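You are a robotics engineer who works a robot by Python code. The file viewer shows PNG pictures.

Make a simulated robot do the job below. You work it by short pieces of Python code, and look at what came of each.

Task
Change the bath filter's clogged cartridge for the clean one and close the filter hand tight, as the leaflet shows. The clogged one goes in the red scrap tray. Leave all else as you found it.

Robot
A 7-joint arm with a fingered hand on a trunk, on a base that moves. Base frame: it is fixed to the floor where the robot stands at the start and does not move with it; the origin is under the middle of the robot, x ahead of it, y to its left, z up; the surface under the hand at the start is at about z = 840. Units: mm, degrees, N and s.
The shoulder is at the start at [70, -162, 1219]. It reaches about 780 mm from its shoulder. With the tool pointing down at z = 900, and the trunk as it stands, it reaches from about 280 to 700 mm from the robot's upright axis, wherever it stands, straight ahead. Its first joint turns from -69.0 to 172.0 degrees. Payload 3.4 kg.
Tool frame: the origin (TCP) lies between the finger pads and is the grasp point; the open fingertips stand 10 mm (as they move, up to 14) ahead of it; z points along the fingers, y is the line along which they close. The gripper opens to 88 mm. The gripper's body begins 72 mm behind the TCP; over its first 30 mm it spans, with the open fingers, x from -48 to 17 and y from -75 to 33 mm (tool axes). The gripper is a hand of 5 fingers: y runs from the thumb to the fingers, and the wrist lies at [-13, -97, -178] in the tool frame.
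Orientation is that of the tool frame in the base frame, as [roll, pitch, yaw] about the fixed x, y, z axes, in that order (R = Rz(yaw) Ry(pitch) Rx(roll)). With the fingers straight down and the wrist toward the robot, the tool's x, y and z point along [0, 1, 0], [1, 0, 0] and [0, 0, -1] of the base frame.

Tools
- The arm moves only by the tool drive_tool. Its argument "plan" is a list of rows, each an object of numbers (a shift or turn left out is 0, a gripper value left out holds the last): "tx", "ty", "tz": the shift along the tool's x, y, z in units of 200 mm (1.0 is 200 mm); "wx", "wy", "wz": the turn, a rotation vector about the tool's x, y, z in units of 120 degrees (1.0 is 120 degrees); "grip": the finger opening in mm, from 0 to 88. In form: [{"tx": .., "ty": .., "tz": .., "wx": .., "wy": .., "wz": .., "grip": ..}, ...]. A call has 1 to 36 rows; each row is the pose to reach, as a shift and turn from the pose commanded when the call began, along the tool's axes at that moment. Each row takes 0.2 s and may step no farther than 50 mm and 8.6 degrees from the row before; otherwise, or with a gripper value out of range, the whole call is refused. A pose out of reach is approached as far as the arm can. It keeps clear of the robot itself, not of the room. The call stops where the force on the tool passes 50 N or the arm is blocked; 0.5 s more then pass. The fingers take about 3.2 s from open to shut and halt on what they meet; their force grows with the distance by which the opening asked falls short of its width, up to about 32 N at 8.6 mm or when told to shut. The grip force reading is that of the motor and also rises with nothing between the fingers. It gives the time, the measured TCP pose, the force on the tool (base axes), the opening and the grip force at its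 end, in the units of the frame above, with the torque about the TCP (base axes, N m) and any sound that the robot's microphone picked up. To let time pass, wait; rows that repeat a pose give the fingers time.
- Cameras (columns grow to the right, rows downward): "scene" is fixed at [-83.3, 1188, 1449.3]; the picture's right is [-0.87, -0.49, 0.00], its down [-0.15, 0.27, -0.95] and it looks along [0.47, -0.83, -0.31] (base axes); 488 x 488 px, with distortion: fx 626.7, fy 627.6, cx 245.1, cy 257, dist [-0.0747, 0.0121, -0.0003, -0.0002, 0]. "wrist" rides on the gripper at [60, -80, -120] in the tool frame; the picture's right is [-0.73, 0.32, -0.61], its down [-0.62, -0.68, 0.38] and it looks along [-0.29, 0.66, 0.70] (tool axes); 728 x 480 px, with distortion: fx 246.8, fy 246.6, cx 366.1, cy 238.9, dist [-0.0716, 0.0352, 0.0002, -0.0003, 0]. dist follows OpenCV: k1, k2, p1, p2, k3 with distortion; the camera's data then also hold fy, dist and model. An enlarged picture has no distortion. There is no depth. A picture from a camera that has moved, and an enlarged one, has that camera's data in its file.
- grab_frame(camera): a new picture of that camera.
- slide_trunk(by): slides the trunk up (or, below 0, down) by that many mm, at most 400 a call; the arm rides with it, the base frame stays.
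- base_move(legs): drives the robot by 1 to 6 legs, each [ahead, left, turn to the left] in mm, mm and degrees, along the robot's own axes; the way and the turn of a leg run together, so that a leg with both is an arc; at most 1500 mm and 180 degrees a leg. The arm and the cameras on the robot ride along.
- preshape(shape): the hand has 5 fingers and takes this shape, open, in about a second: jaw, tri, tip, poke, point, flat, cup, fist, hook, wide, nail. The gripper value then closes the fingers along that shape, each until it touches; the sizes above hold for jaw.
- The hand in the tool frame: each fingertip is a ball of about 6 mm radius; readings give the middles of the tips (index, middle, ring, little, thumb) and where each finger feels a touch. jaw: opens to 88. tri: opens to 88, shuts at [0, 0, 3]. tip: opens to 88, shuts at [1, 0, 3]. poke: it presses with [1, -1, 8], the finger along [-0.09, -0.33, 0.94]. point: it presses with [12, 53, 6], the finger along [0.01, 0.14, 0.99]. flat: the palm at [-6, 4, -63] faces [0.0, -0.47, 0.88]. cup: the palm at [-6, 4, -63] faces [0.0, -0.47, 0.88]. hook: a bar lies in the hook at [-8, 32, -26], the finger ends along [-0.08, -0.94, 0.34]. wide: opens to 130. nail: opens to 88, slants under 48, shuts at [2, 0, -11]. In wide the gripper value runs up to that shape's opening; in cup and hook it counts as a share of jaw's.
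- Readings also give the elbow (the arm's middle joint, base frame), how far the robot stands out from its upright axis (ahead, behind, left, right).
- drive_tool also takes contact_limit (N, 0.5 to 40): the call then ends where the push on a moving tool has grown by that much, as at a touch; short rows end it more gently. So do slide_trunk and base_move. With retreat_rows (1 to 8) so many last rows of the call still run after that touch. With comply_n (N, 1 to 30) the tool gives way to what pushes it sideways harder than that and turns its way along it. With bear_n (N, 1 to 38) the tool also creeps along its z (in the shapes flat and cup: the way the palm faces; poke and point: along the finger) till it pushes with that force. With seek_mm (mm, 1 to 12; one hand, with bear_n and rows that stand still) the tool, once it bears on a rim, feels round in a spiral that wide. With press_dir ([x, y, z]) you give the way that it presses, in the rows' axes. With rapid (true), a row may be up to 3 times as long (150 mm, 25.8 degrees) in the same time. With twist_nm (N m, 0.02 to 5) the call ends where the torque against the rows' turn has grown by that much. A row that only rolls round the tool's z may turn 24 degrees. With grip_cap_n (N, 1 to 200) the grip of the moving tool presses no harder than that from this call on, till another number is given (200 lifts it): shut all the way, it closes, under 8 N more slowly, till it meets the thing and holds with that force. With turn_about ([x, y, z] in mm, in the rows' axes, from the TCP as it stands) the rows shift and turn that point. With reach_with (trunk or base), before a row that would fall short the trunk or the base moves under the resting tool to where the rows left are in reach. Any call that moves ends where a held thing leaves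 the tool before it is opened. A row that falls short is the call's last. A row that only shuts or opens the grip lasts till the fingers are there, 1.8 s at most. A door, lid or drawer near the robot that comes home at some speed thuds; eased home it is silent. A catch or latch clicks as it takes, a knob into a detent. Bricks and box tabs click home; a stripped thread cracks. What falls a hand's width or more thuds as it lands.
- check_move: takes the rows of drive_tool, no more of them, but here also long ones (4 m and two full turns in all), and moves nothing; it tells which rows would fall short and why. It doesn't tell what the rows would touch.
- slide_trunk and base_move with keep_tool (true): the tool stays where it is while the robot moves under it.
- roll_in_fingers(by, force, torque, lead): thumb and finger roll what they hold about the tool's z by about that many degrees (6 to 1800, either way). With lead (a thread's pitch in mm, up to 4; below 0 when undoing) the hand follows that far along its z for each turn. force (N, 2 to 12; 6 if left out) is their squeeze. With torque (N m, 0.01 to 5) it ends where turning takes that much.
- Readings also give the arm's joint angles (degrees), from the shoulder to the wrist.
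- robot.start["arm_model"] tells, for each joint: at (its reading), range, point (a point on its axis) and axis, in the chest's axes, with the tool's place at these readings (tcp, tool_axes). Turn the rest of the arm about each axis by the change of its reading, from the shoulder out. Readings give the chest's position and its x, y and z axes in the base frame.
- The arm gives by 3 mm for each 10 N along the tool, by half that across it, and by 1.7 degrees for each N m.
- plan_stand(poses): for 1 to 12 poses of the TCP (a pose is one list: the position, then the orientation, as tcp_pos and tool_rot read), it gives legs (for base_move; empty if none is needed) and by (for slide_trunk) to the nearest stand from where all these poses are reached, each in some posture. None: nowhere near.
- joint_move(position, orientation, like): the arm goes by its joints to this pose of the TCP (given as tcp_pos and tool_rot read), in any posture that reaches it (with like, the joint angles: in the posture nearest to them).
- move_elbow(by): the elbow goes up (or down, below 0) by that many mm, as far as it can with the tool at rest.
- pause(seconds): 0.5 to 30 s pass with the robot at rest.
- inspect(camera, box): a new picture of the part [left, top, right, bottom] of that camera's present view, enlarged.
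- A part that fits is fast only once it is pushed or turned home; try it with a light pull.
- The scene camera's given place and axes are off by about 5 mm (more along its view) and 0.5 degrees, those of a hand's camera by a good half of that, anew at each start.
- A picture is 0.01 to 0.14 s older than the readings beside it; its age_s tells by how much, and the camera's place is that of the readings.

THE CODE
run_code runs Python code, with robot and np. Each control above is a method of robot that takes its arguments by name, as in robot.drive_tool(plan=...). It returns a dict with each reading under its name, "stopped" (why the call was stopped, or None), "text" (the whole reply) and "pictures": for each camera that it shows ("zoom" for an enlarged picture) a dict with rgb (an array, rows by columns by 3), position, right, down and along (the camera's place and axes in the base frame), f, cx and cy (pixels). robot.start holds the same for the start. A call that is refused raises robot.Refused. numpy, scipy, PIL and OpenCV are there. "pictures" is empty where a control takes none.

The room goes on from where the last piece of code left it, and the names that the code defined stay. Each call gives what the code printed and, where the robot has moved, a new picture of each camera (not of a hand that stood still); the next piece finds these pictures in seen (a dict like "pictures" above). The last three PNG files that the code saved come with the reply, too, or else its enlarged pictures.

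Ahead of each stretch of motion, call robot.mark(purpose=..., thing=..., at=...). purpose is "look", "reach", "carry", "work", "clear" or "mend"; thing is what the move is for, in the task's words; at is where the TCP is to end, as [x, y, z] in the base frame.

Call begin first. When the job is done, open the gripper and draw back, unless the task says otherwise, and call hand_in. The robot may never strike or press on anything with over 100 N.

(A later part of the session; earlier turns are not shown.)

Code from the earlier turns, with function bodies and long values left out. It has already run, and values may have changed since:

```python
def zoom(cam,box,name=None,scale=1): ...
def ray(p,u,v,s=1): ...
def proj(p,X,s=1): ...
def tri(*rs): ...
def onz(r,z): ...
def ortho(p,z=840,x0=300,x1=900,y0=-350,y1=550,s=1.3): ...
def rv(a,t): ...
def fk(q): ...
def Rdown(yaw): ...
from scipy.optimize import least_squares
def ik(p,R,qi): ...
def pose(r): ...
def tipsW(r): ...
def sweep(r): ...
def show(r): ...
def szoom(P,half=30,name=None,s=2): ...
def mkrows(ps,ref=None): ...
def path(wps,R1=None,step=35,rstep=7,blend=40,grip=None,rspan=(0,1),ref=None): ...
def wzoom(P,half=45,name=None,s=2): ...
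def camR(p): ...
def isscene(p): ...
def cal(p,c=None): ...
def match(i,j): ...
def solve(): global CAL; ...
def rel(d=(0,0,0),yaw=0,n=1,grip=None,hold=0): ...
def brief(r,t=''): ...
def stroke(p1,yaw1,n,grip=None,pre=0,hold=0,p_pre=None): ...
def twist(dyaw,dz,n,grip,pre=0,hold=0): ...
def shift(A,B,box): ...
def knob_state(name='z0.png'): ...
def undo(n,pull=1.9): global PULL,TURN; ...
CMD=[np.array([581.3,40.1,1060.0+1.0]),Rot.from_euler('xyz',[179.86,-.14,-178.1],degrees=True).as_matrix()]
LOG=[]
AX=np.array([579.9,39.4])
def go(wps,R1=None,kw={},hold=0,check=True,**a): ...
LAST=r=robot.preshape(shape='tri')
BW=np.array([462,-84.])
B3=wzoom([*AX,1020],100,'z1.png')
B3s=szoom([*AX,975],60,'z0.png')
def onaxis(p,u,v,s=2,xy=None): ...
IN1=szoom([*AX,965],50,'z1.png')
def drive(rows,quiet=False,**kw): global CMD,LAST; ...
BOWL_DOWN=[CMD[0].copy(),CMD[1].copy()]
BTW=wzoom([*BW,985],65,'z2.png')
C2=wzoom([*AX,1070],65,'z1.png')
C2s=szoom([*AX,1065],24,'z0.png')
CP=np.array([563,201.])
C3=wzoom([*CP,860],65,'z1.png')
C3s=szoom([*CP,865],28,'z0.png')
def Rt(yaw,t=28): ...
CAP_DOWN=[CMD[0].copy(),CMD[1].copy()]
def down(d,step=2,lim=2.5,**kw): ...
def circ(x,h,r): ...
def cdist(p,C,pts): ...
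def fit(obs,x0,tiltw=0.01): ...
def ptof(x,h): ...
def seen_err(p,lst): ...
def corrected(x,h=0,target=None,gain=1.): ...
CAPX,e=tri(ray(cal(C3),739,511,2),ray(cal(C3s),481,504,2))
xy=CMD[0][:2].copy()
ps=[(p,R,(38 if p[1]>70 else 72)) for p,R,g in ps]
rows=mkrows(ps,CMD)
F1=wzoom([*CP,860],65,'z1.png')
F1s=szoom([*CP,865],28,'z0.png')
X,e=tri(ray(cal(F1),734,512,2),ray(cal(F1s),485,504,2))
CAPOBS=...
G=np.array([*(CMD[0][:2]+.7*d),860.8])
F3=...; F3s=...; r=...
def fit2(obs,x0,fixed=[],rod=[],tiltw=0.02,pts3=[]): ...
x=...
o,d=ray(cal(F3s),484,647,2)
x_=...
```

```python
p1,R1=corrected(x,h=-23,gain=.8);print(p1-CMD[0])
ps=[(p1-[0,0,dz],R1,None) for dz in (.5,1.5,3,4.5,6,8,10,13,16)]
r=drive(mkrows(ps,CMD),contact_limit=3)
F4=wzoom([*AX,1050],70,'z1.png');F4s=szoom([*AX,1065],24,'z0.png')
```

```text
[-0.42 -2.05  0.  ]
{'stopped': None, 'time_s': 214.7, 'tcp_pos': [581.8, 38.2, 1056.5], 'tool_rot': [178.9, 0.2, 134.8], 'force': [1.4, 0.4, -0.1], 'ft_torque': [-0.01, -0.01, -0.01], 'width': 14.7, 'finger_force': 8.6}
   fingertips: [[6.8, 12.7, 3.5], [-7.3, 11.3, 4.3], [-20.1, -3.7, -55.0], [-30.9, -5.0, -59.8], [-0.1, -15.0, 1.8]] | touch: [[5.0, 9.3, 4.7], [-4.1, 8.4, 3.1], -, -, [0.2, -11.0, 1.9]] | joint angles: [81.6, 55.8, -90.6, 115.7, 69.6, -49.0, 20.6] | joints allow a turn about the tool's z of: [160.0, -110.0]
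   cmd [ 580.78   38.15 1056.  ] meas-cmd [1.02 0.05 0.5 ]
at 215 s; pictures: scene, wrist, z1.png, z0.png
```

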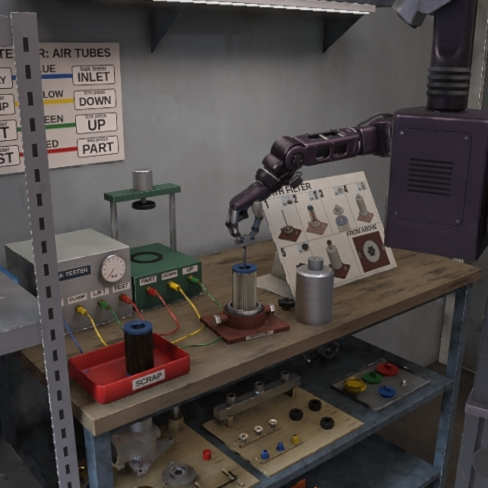

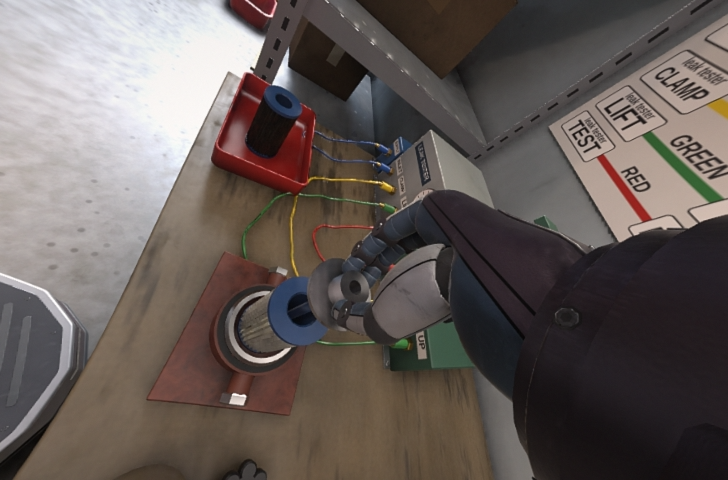

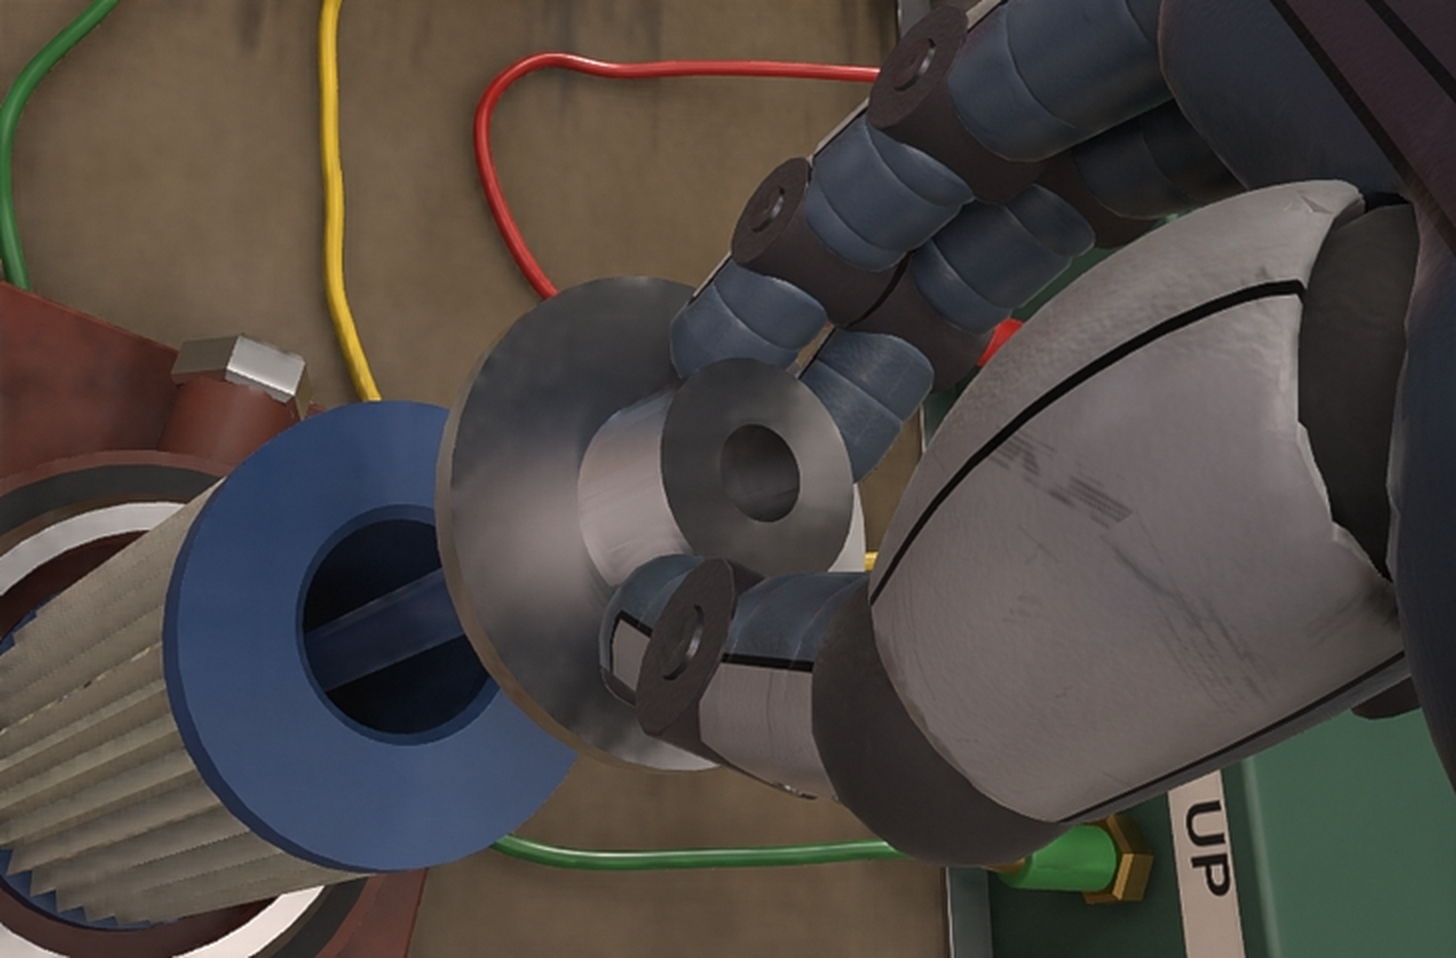

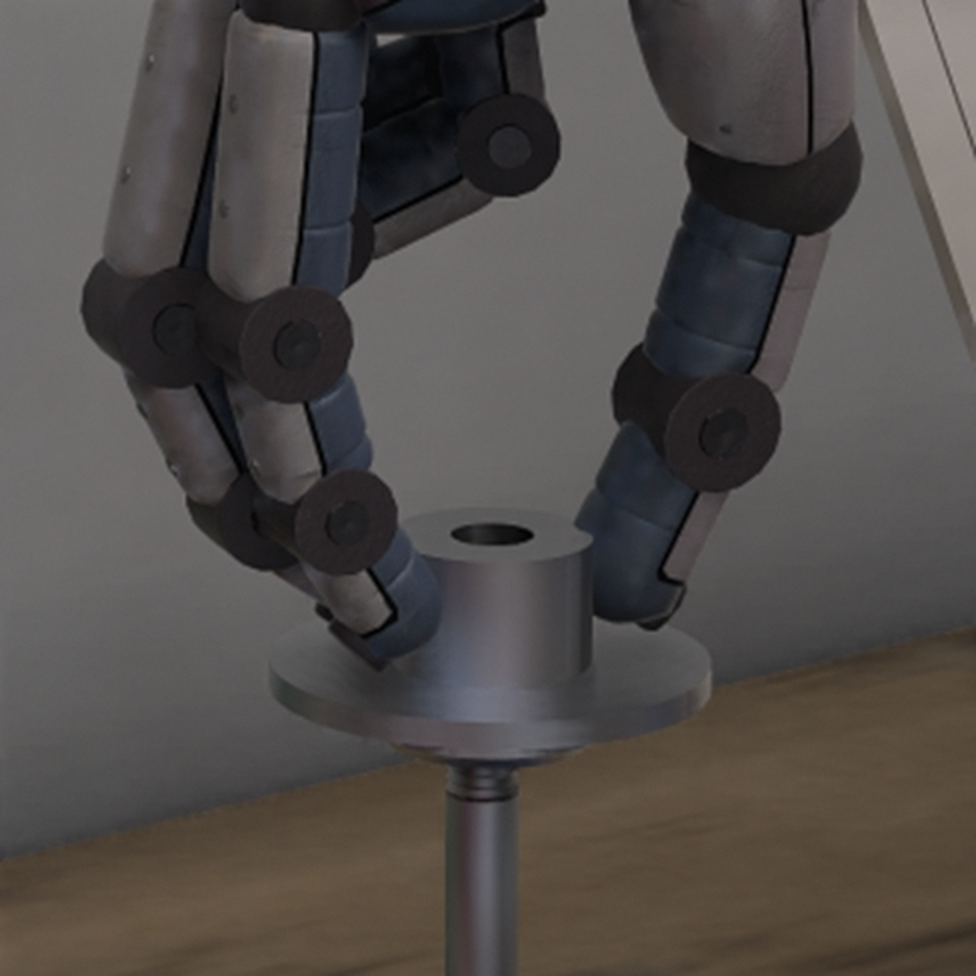

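```python
p1=CMD[0]+[.55,.35,0]
zs=list(np.arange(1053,1008,-5))+[1006,1003.5,1001.5,999.5,998,996.5,995]
r=drive(mkrows([([p1[0],p1[1],z],CMD[1],None) for z in zs],CMD),contact_limit=4)
F5=wzoom([*AX,1005],65,'z1.png');F5s=szoom([*AX,1015],30,'z0.png')
```

```text
{'stopped': "stopped in row 16: the force on the tool changed by as much as was asked; the commanded pose now lies on the row's line, as far along as the tool got", 'time_s': 218.4, 'tcp_pos': [581.8, 38.3, 998.9], 'tool_rot': [178.9, 0.2, 134.8], 'force': [-0.1, -0.3, 2.9], 'ft_torque': [-0.02, 0.02, -0.05], 'width': 14.0, 'finger_force': 9.2}
   fingertips: [[6.8, 12.7, 3.5], [-7.8, 12.2, 3.3], [-20.1, -3.7, -55.0], [-30.9, -5.0, -59.8], [0.9, -15.5, 3.1]] | touch: [[5.9, 9.9, 4.0], [-5.1, 8.6, 3.3], -, -, [0.5, -10.4, 3.1]] | joint angles: [75.0, 54.1, -93.8, 112.0, 61.8, -42.5, 22.0] | joints allow a turn about the tool's z of: [160.0, -120.0] | stopped in row 16: the force on the tool changed by as much as was asked; the commanded pose now lies on the row's line, as far along as the tool got
   cmd [581.3   38.48 998.9 ] meas-cmd [ 0.5  -0.18  0.  ]
at 218 s; pictures: scene, wrist, z1.png, z0.png
```

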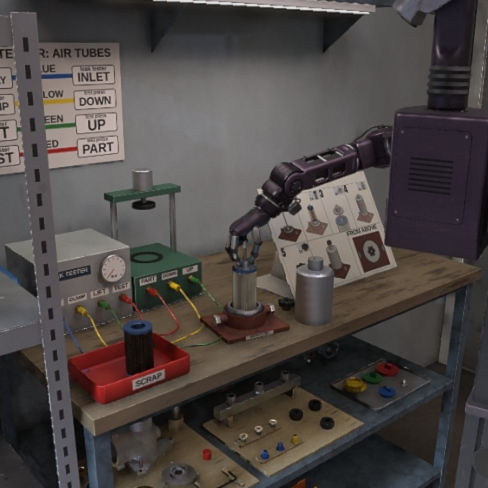

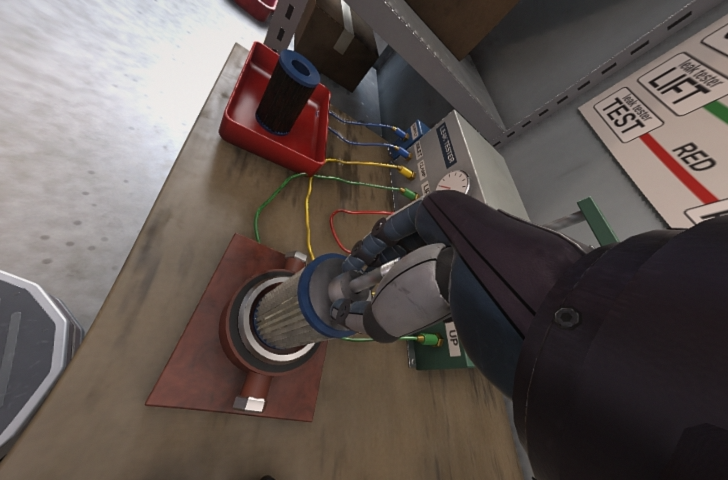

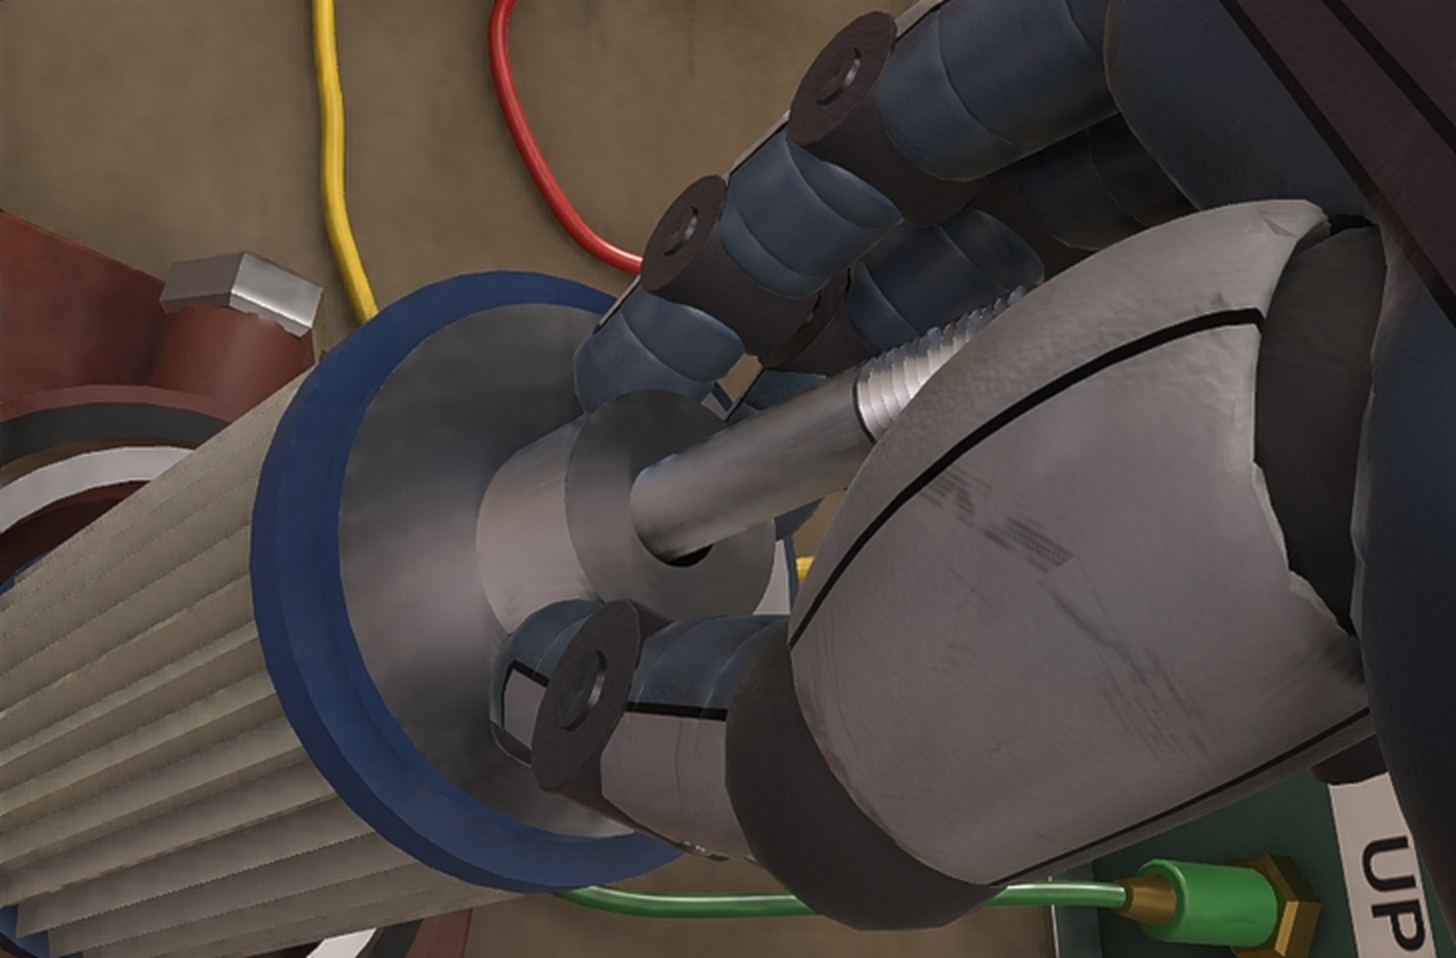

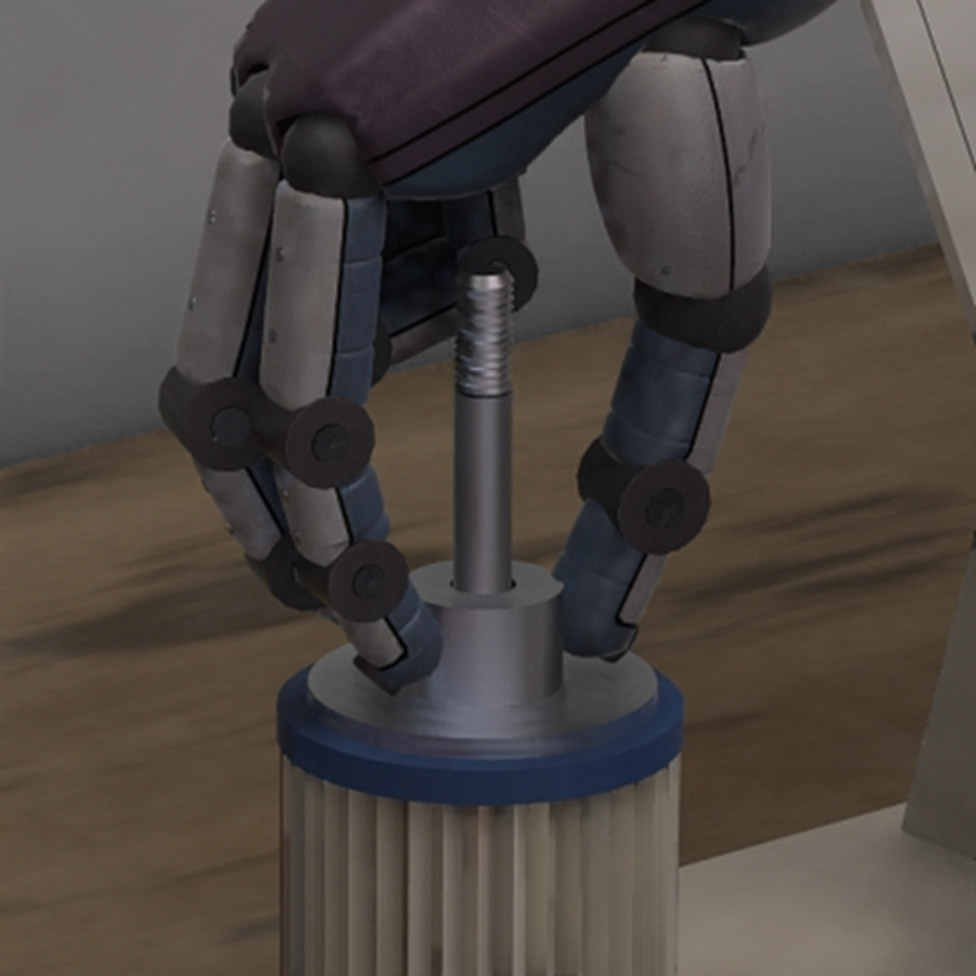

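```python
CMD[0]=CMD[0]+[.5,0,0]
robot.mark(purpose='clear',thing='cap plate',at=[581,39,1080])
r=drive([dict(grip=38)])
xy=CMD[0][:2].copy();BD=BOWL_DOWN[0]
robot.mark(purpose='reach',thing='filter bowl',at=[float(v) for v in BD])
r=go([[*xy,1085],[BD[0],BD[1],1075],[BD[0],BD[1],1003]],Rdown(135),blend=[22,50],step=32,rspan=(.3,.8),grip=50)
G1=wzoom([*BW,985],65,'z1.png');G1s=szoom([*BW,985],28,'z0.png');IN2=szoom([*AX,965],50,'z2.png')
print(shift(IN1,IN2,(185,155,300,228)))
```

```text
{'stopped': None, 'time_s': 220.0, 'tcp_pos': [581.3, 38.0, 998.0], 'tool_rot': [178.9, 0.2, 134.8], 'force': [-0.7, 0.5, 0.9], 'ft_torque': [-0.02, 0.01, -0.01], 'width': 36.6, 'finger_force': 0.1}
   mean force: [0.23, -0.08, 0.64] | fingertips: [[6.5, 25.1, 3.7], [-7.7, 24.4, 3.2], [-21.1, -5.2, -48.3], [-30.8, -7.1, -52.8], [0.9, -26.4, 2.6]] | joint angles: [74.9, 54.1, -93.8, 112.0, 61.7, -42.4, 22.0] | joints allow a turn about the tool's z of: [160.0, -120.0]
   cmd [581.8   38.48 998.9 ] meas-cmd [-0.5  -0.48 -0.9 ]
{'stopped': None, 'time_s': 223.4, 'tcp_pos': [461.0, -83.2, 1004.5], 'tool_rot': [-180.0, 0.0, 134.9], 'force': [-0.7, -0.2, -0.6], 'ft_torque': [0.0, 0.02, 0.04], 'width': 49.4, 'finger_force': 0.1}
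   fingertips: [[6.9, 31.3, 2.7], [-7.5, 30.7, 3.0], [-20.6, -5.8, -47.6], [-31.2, -7.1, -52.0], [0.0, -30.7, 2.4]] | joint angles: [70.5, 86.5, -95.2, 130.0, 71.0, -35.3, 2.5] | joints allow a turn about the tool's z of: [50.0, -200.0]
   cmd [ 462.4  -83.6 1003. ] meas-cmd [-1.4  0.4  1.5]
(np.float32(0.4144745), np.float32(-0.3492279), 0.9144359230995178)
at 223 s; pictures: scene, wrist, z1.png, z0.png, z2.png
```

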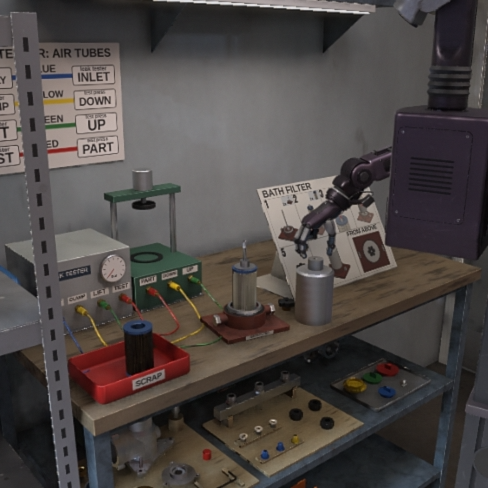

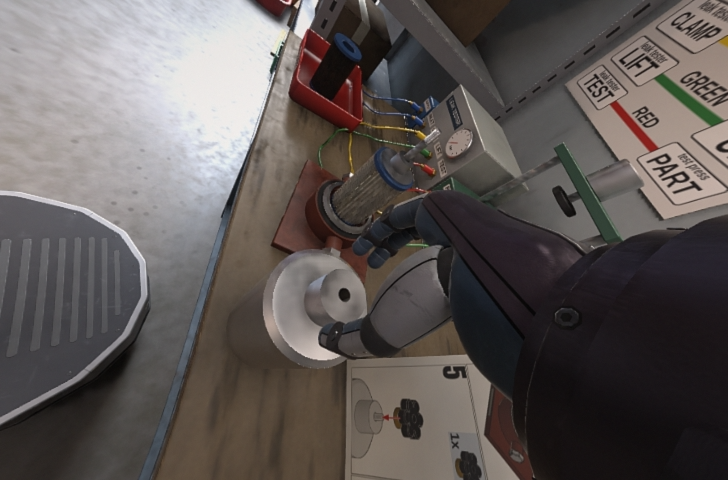

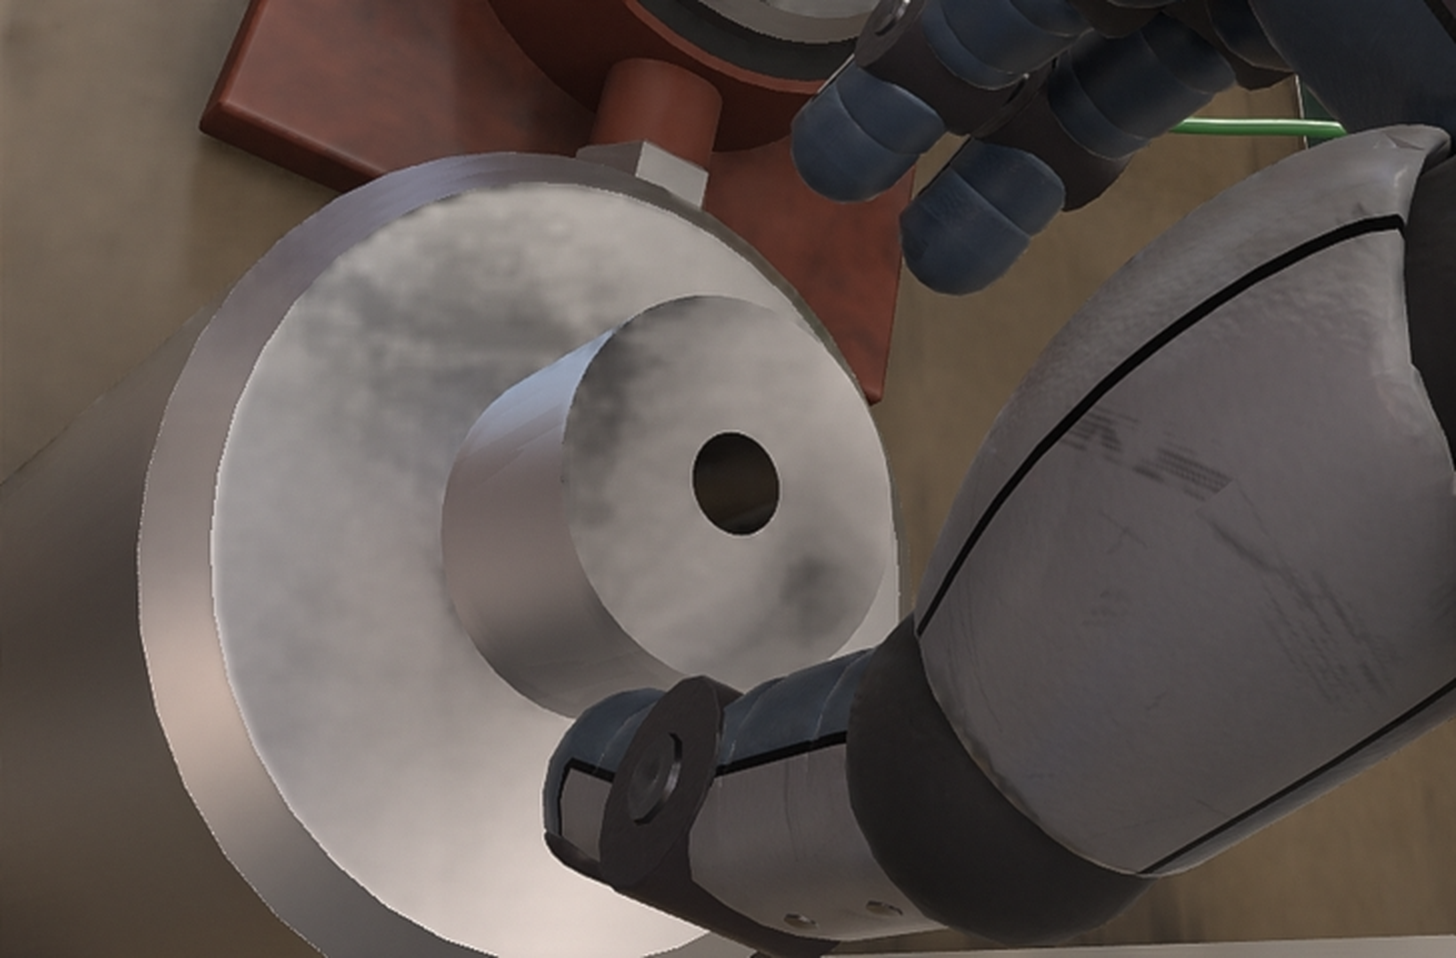

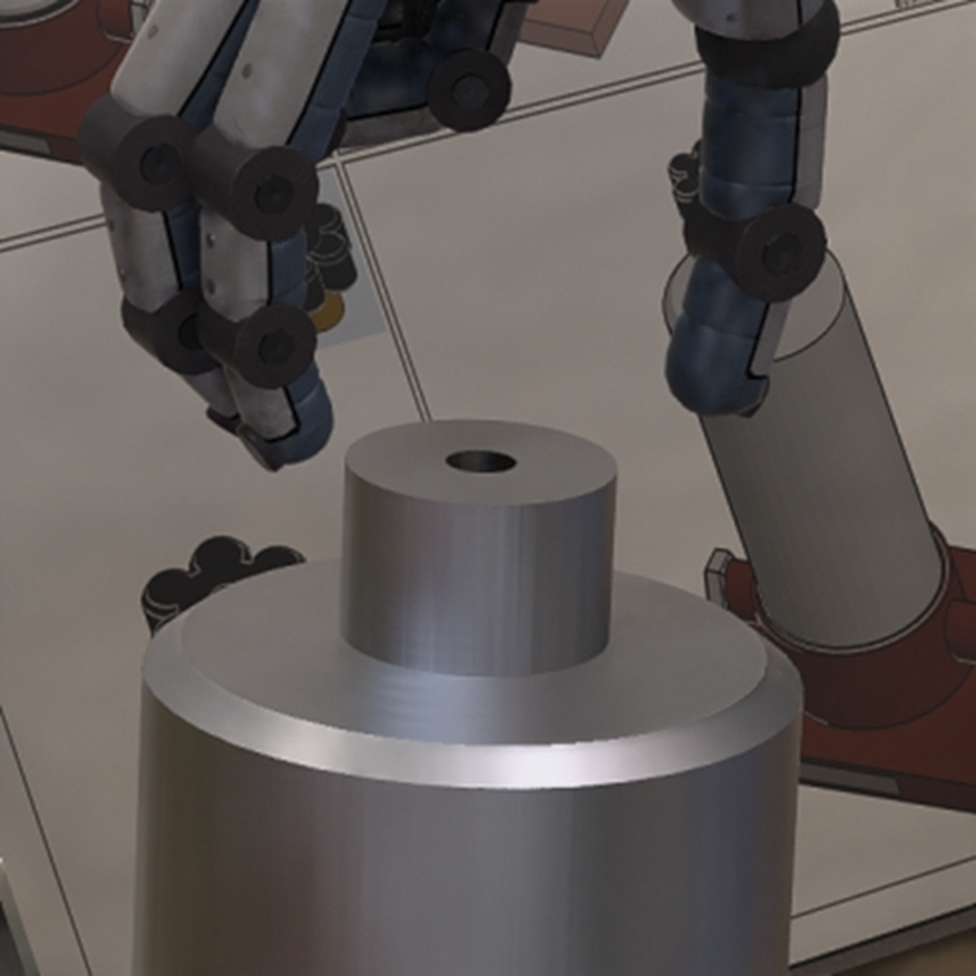

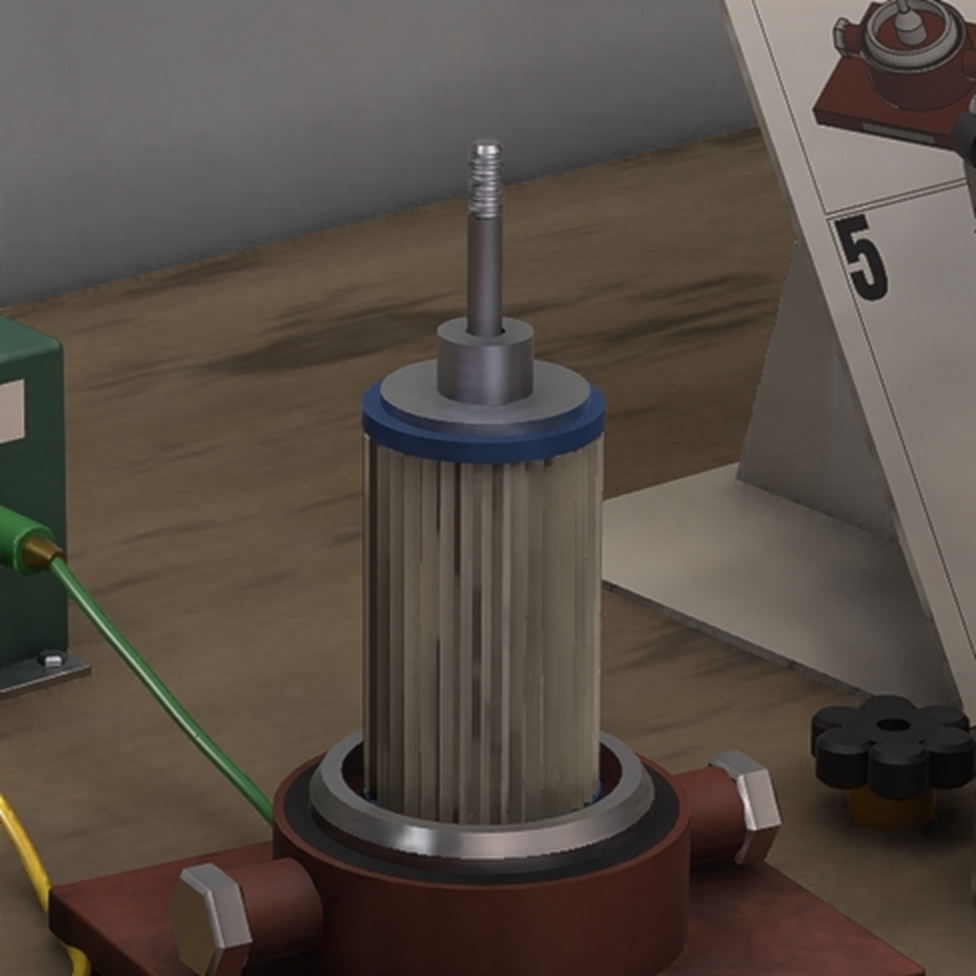

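```python
X,e=tri(ray(cal(G1),736,483,2),ray(cal(G1s),481,461,2));X0,e0=tri(ray(cal(BTW),744,488,2),ray(cal(G1s),481,461,2))
a=X-pose(LAST)[0];b=X0-np.array([461.8,-83.2,979.1]);print(X,e,X0,e0,a,b)
G=np.array([*(CMD[0][:2]+np.clip(.6*(a-b)[:2],-1.2,1.2)),978.8]);print(G)
r=go([G],step=10,grip=44)
r=drive([dict(grip=0)]*3,grip_cap_n=28)
G2=wzoom([*BW,985],65,'z2.png')
robot.mark(purpose='carry',thing='filter bowl',at=[*AX,1024])
if 18<r['width']<32:
    r=go([[G[0],G[1],1222],[580.3,39.9,1222],[580.3,39.9,1196]],blend=[36,14],step=32)
    G3=wzoom([*AX,1160],100,'z1.png');G3s=szoom([*AX,1115],55,'z0.png')
```

```text
[462.74 -85.57 990.08] [0.12, 0.12] [462.29 -84.92 990.15] [0.36, 0.36] [  1.74  -2.37 -14.42] [ 0.49 -1.72 11.05]
[463.15 -83.99 978.8 ]
{'stopped': None, 'time_s': 224.7, 'tcp_pos': [463.0, -83.8, 980.6], 'tool_rot': [-180.0, -0.1, 134.9], 'force': [-0.1, 0.7, -0.1], 'ft_torque': [-0.01, 0.02, 0.01], 'width': 43.7, 'finger_force': 0.0}
   fingertips: [[7.6, 26.8, 3.0], [-7.8, 27.8, 2.9], [-20.1, -6.4, -46.5], [-31.2, -7.1, -52.0], [0.2, -28.3, 1.8]] | joint angles: [67.4, 84.5, -96.9, 127.6, 66.5, -31.7, 4.2] | joints allow a turn about the tool's z of: [0.0, 0.0]
   cmd [463.15 -83.99 978.8 ] meas-cmd [-0.15  0.19  1.8 ]
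{'stopped': None, 'time_s': 226.5, 'tcp_pos': [462.7, -83.7, 980.6], 'tool_rot': [180.0, -0.1, 134.8], 'force': [-0.9, -0.2, 0.6], 'ft_torque': [0.02, -0.01, 0.0], 'width': 26.6, 'finger_force': 19.4}
   mean force: [-0.07, -0.07, 0.2] | fingertips: [[7.4, 19.0, 3.0], [-7.5, 20.1, 2.6], [-20.9, -5.8, -50.5], [-29.7, -7.6, -56.2], [0.0, -21.6, 1.7]] | touch: [[5.9, 15.5, 2.9], [-6.9, 16.5, 2.9], -, -, [-0.4, -18.4, 1.5]] | joint angles: [67.4, 84.4, -96.9, 127.6, 66.6, -31.7, 4.2] | joints allow a turn about the tool's z of: [0.0, 0.0]
   cmd [463.15 -83.99 978.8 ] meas-cmd [-0.45  0.29  1.8 ]
{'stopped': None, 'time_s': 230.0, 'tcp_pos': [580.6, 39.2, 1196.9], 'tool_rot': [-179.9, -0.1, 134.8], 'force': [0.3, 0.2, -3.6], 'ft_torque': [0.02, 0.01, 0.02], 'width': 22.7, 'finger_force': 27.8}
   fingertips: [[7.7, 18.2, 2.9], [-8.7, 19.4, 2.7], [-21.2, -4.5, -54.5], [-30.9, -4.2, -59.1], [2.2, -20.8, 2.4]] | touch: [[6.7, 15.8, 3.1], [-7.6, 15.9, 2.6], -, -, [2.1, -19.0, 1.7]] | joint angles: [96.2, 53.8, -80.0, 113.7, 88.9, -66.8, 17.5] | joints allow a turn about the tool's z of: [130.0, -70.0]
   cmd [ 580.3   39.9 1196. ] meas-cmd [ 0.3 -0.7  0.9]
at 230 s; pictures: scene, wrist, z2.png, z1.png, z0.png
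```

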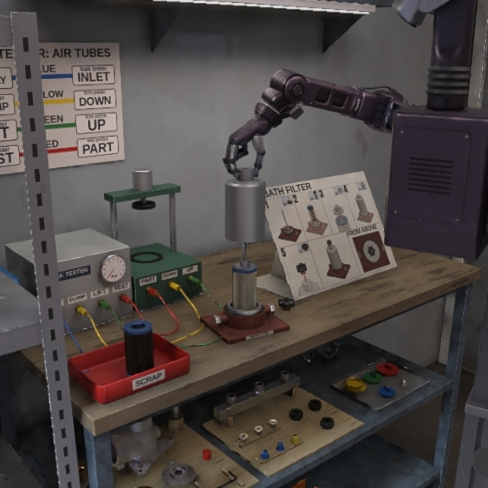

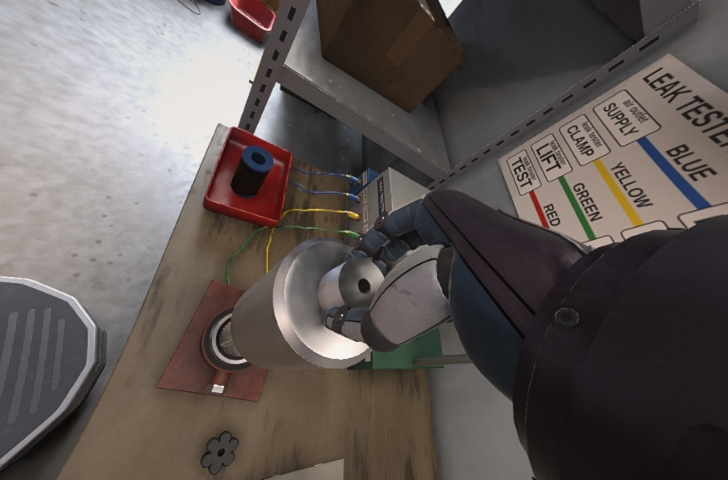

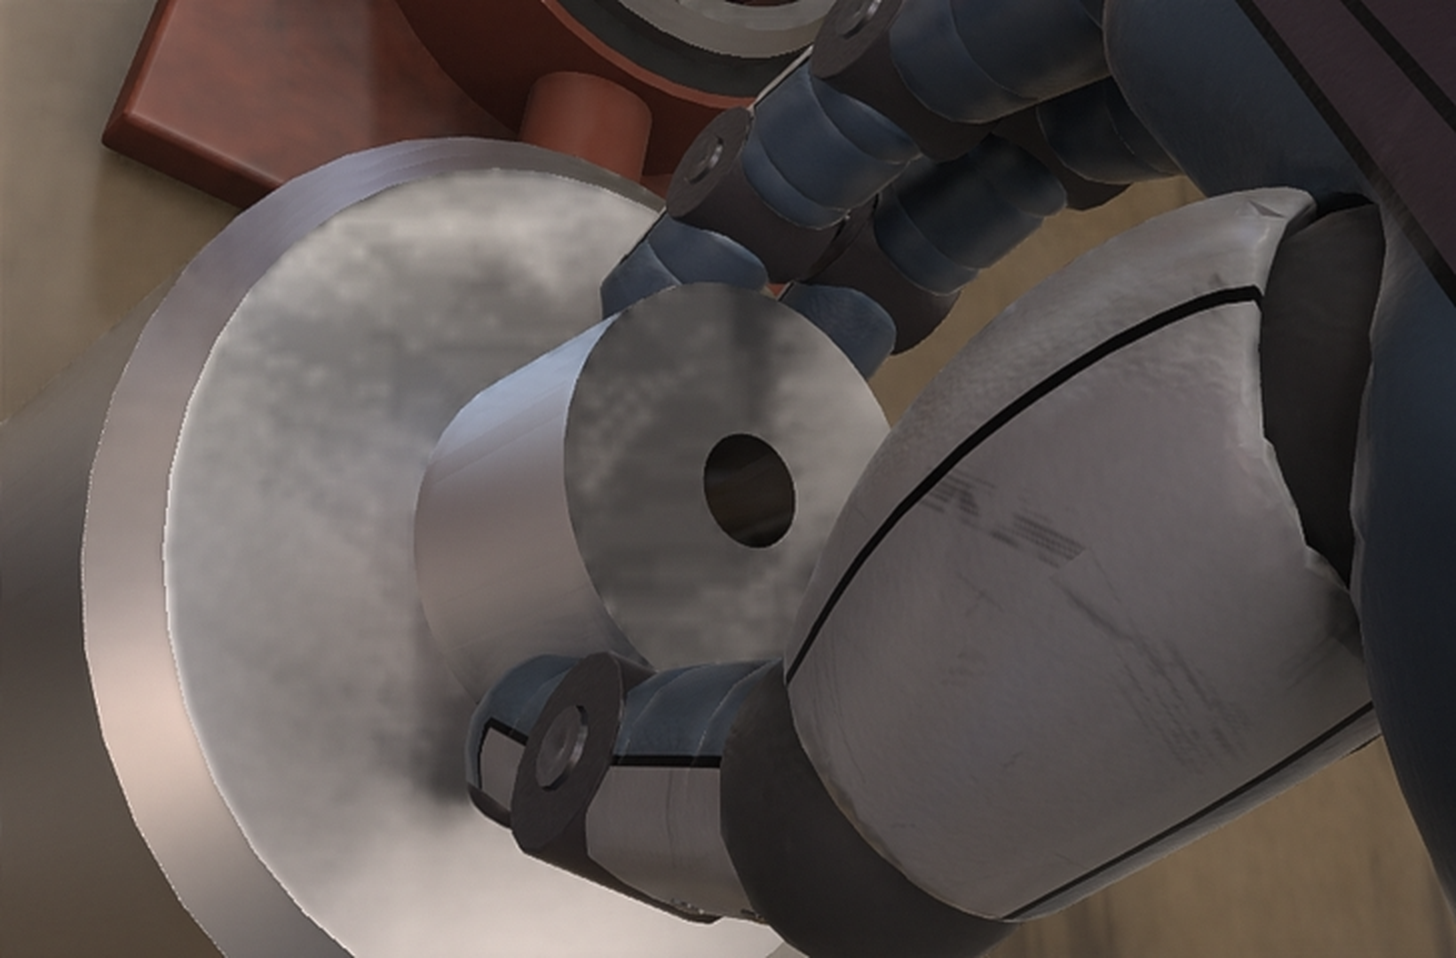

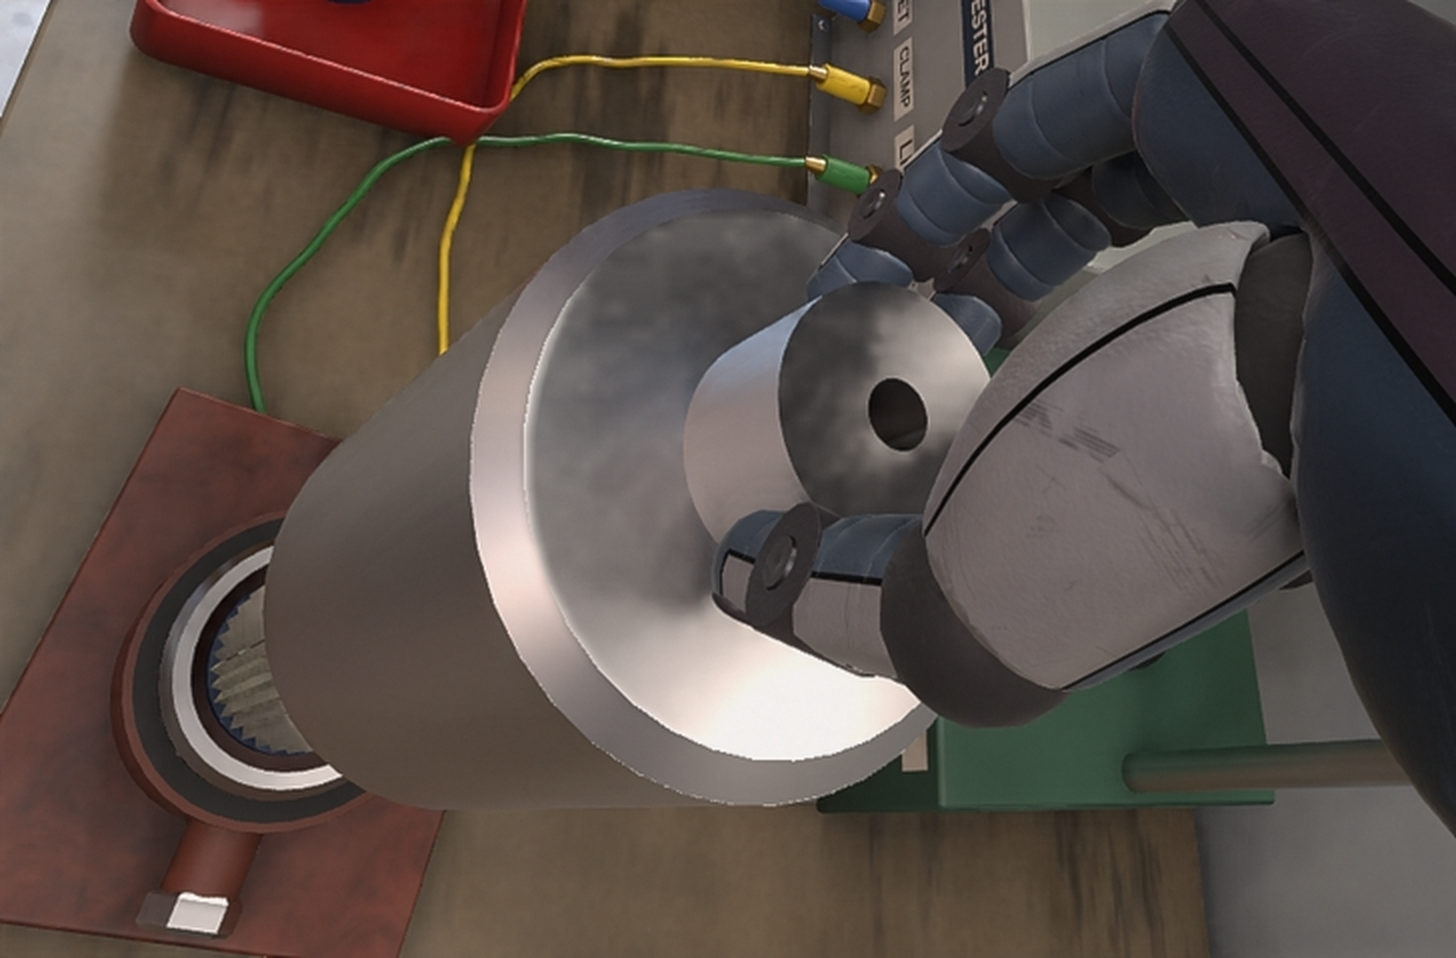

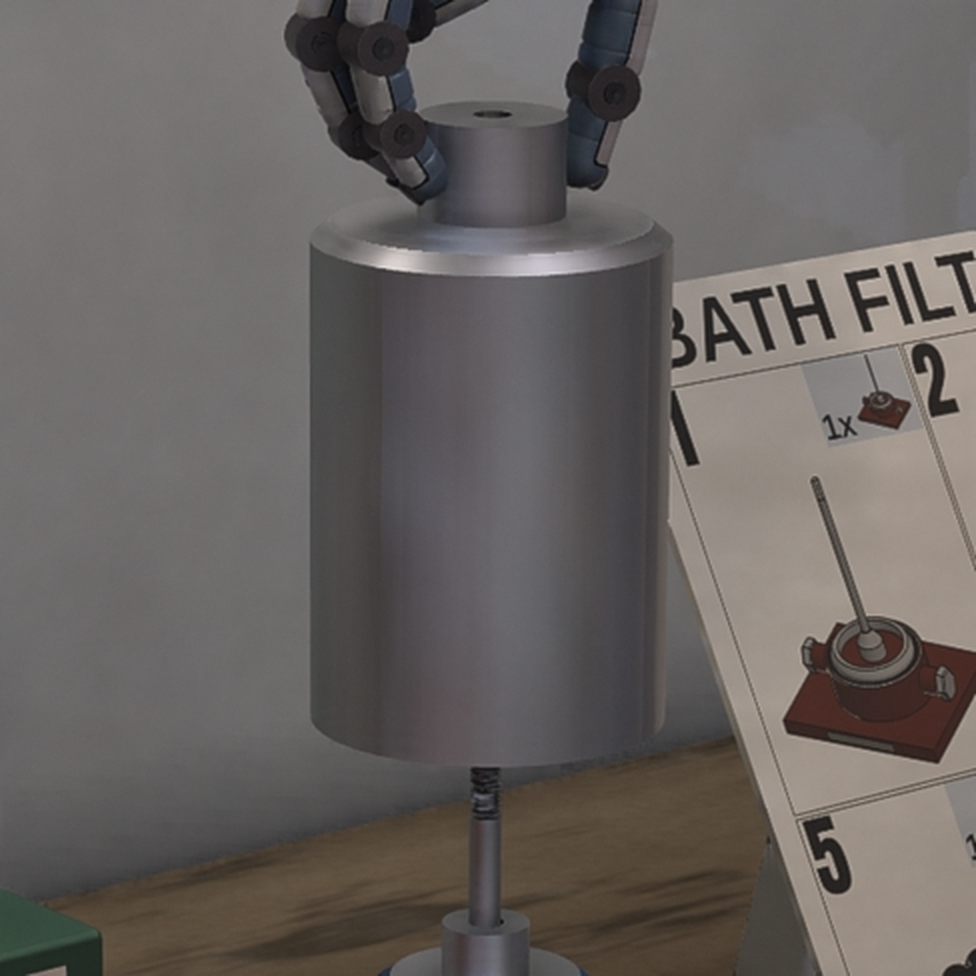

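```python
FL=np.array([561.64,141.12,850.4])
x=fit2([(G3,0,4.7,[(868,407),(927,420),(892,378),(903,450)]),(G3,0,18,[(779,400),(880,281),(815,302),(800,483),(960,328)]),
  (G3,-28.5,43.7,[(470,470),(720,189),(545,262),(500,625),(600,745),(770,805),(900,752)]),(G3,-150,43.7,[(264,610),(280,530),(285,705),(340,774),(400,803)]),
  (G3s,0,4.7,[(473,114),(512,114),(492,110),(492,118)]),(G3s,-28.5,43.7,[(309,240),(674,241),(491,277)]),(G3s,-150,43.7,[(311,716),(666,719),(488,767)])],[579,40,1206],
  fixed=[(G3,884.5,48,[(122,690),(160,575),(160,793),(265,832),(340,808)])],pts3=[(G3,(181,388),FL)])
print('hole mouth',ptof(x,-27),'rim',ptof(x,-150))
xo=fit2([(B3,0,4.7,[(904,383),(964,396),(928,353),(940,426)]),(B3,0,18,[(816,375),(915,257),(850,278),(838,458),(996,303)]),
  (B3,-28.5,43.7,[(506,450),(750,166),(575,245),(540,610),(640,725),(800,782),(930,732)]),(B3,-150,43.7,[(293,590),(312,500),(315,690),(370,757)]),
  (B3s,0,4.7,[(465,143),(499,143),(482,138),(482,148)]),(B3s,-28.5,43.7,[(320,252),(644,253),(482,299)]),(B3s,-150,43.7,[(322,665),(637,668),(480,722)])],[579,40,1074],
  fixed=[(B3,884.5,48,[(219,625),(258,500),(260,755),(400,822)])],pts3=[(B3,(279,242),FL)])
print('when it left the rod: mouth',ptof(xo,-27),'rim',ptof(xo,-150))
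```

```text
pose [ 579.57   40.1  1205.98   -0.39   -0.39    2.83    1.95   -2.  ] rms 0.71 [-0.2  0.1 -0.1 -0.1 -0.6 -0.2 -0.5 -0.4 -0.2  0.  -1.  -0.1  0.7 -0.4 -0.4 -1.2 -0.3  0.1 -0.6 -0.3 -0.4  0.   0.6  0.5 -0.4  0.5  1.   1.  -0.7
  1.4 -0.4 -0.6  2.3  1.   2.   0.1  0.3 -0.9 -0.2 -0.  -0.   0.4  0.3 -0.3]
hole mouth [ 579.76   39.92 1178.98] rim [ 580.6    39.08 1055.99]
pose [ 580.83   40.9  1074.13   -0.59   -0.36    2.35    1.87   -2.33] rms 0.51 [-0.1  0.2  0.  -0.1 -0.6 -0.2 -0.4 -0.4  0.1  0.1 -0.9 -0.2  0.9 -0.2 -0.4 -1.3 -0.4  0.3 -0.5 -0.1  0.   0.2  0.5 -0.5  0.2  0.7  0.7 -0.3  0.9
 -0.1 -0.2  0.2  0.7  1.1  1.1 -0.1  0.2 -0.  -0.   0.4  0.3 -0.3]
when it left the rod: mouth [ 581.     40.62 1047.14] rim [581.78  39.36 924.15]
at 230 s; pictures: none, as the robot has not moved
```

```python
r=go([[CMD[0][0]+.7,CMD[0][1]+.3,1070.5]],step=24)
G4=wzoom([*AX,1027],100,'z1.png');G4s=szoom([*AX,975],60,'z2.png');G4t=szoom([*AX,1055],30,'z0.png')
print(shift(B3s,G4s,(222,60,274,124)),shift(B3s,G4s,(155,300,325,350)))
```

```text
{'stopped': None, 'time_s': 232.2, 'tcp_pos': [581.4, 40.5, 1070.7], 'tool_rot': [-179.9, -0.1, 134.8], 'force': [-0.4, -0.2, -3.3], 'ft_torque': [0.0, 0.01, 0.01], 'width': 22.7, 'finger_force': 28.2}
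   fingertips: [[7.7, 18.2, 2.9], [-7.9, 20.1, 3.5], [-21.2, -4.5, -54.5], [-30.9, -4.2, -59.1], [-3.1, -21.1, 1.4]] | touch: [[7.1, 15.5, 3.1], [-6.9, 16.8, 3.6], -, -, [-3.3, -17.5, 1.9]] | joint angles: [81.8, 55.0, -87.6, 115.6, 72.1, -52.9, 19.9] | joints allow a turn about the tool's z of: [150.0, -100.0]
   cmd [ 581.    40.2 1070.5] meas-cmd [0.4 0.3 0.2]
(np.float32(-0.90826416), np.float32(-11.6169815), 0.9588820934295654) (np.float32(2.063736), np.float32(-4.5546265), 0.8631459474563599)
at 232 s; pictures: scene, wrist, z1.png, z2.png, z0.png
```

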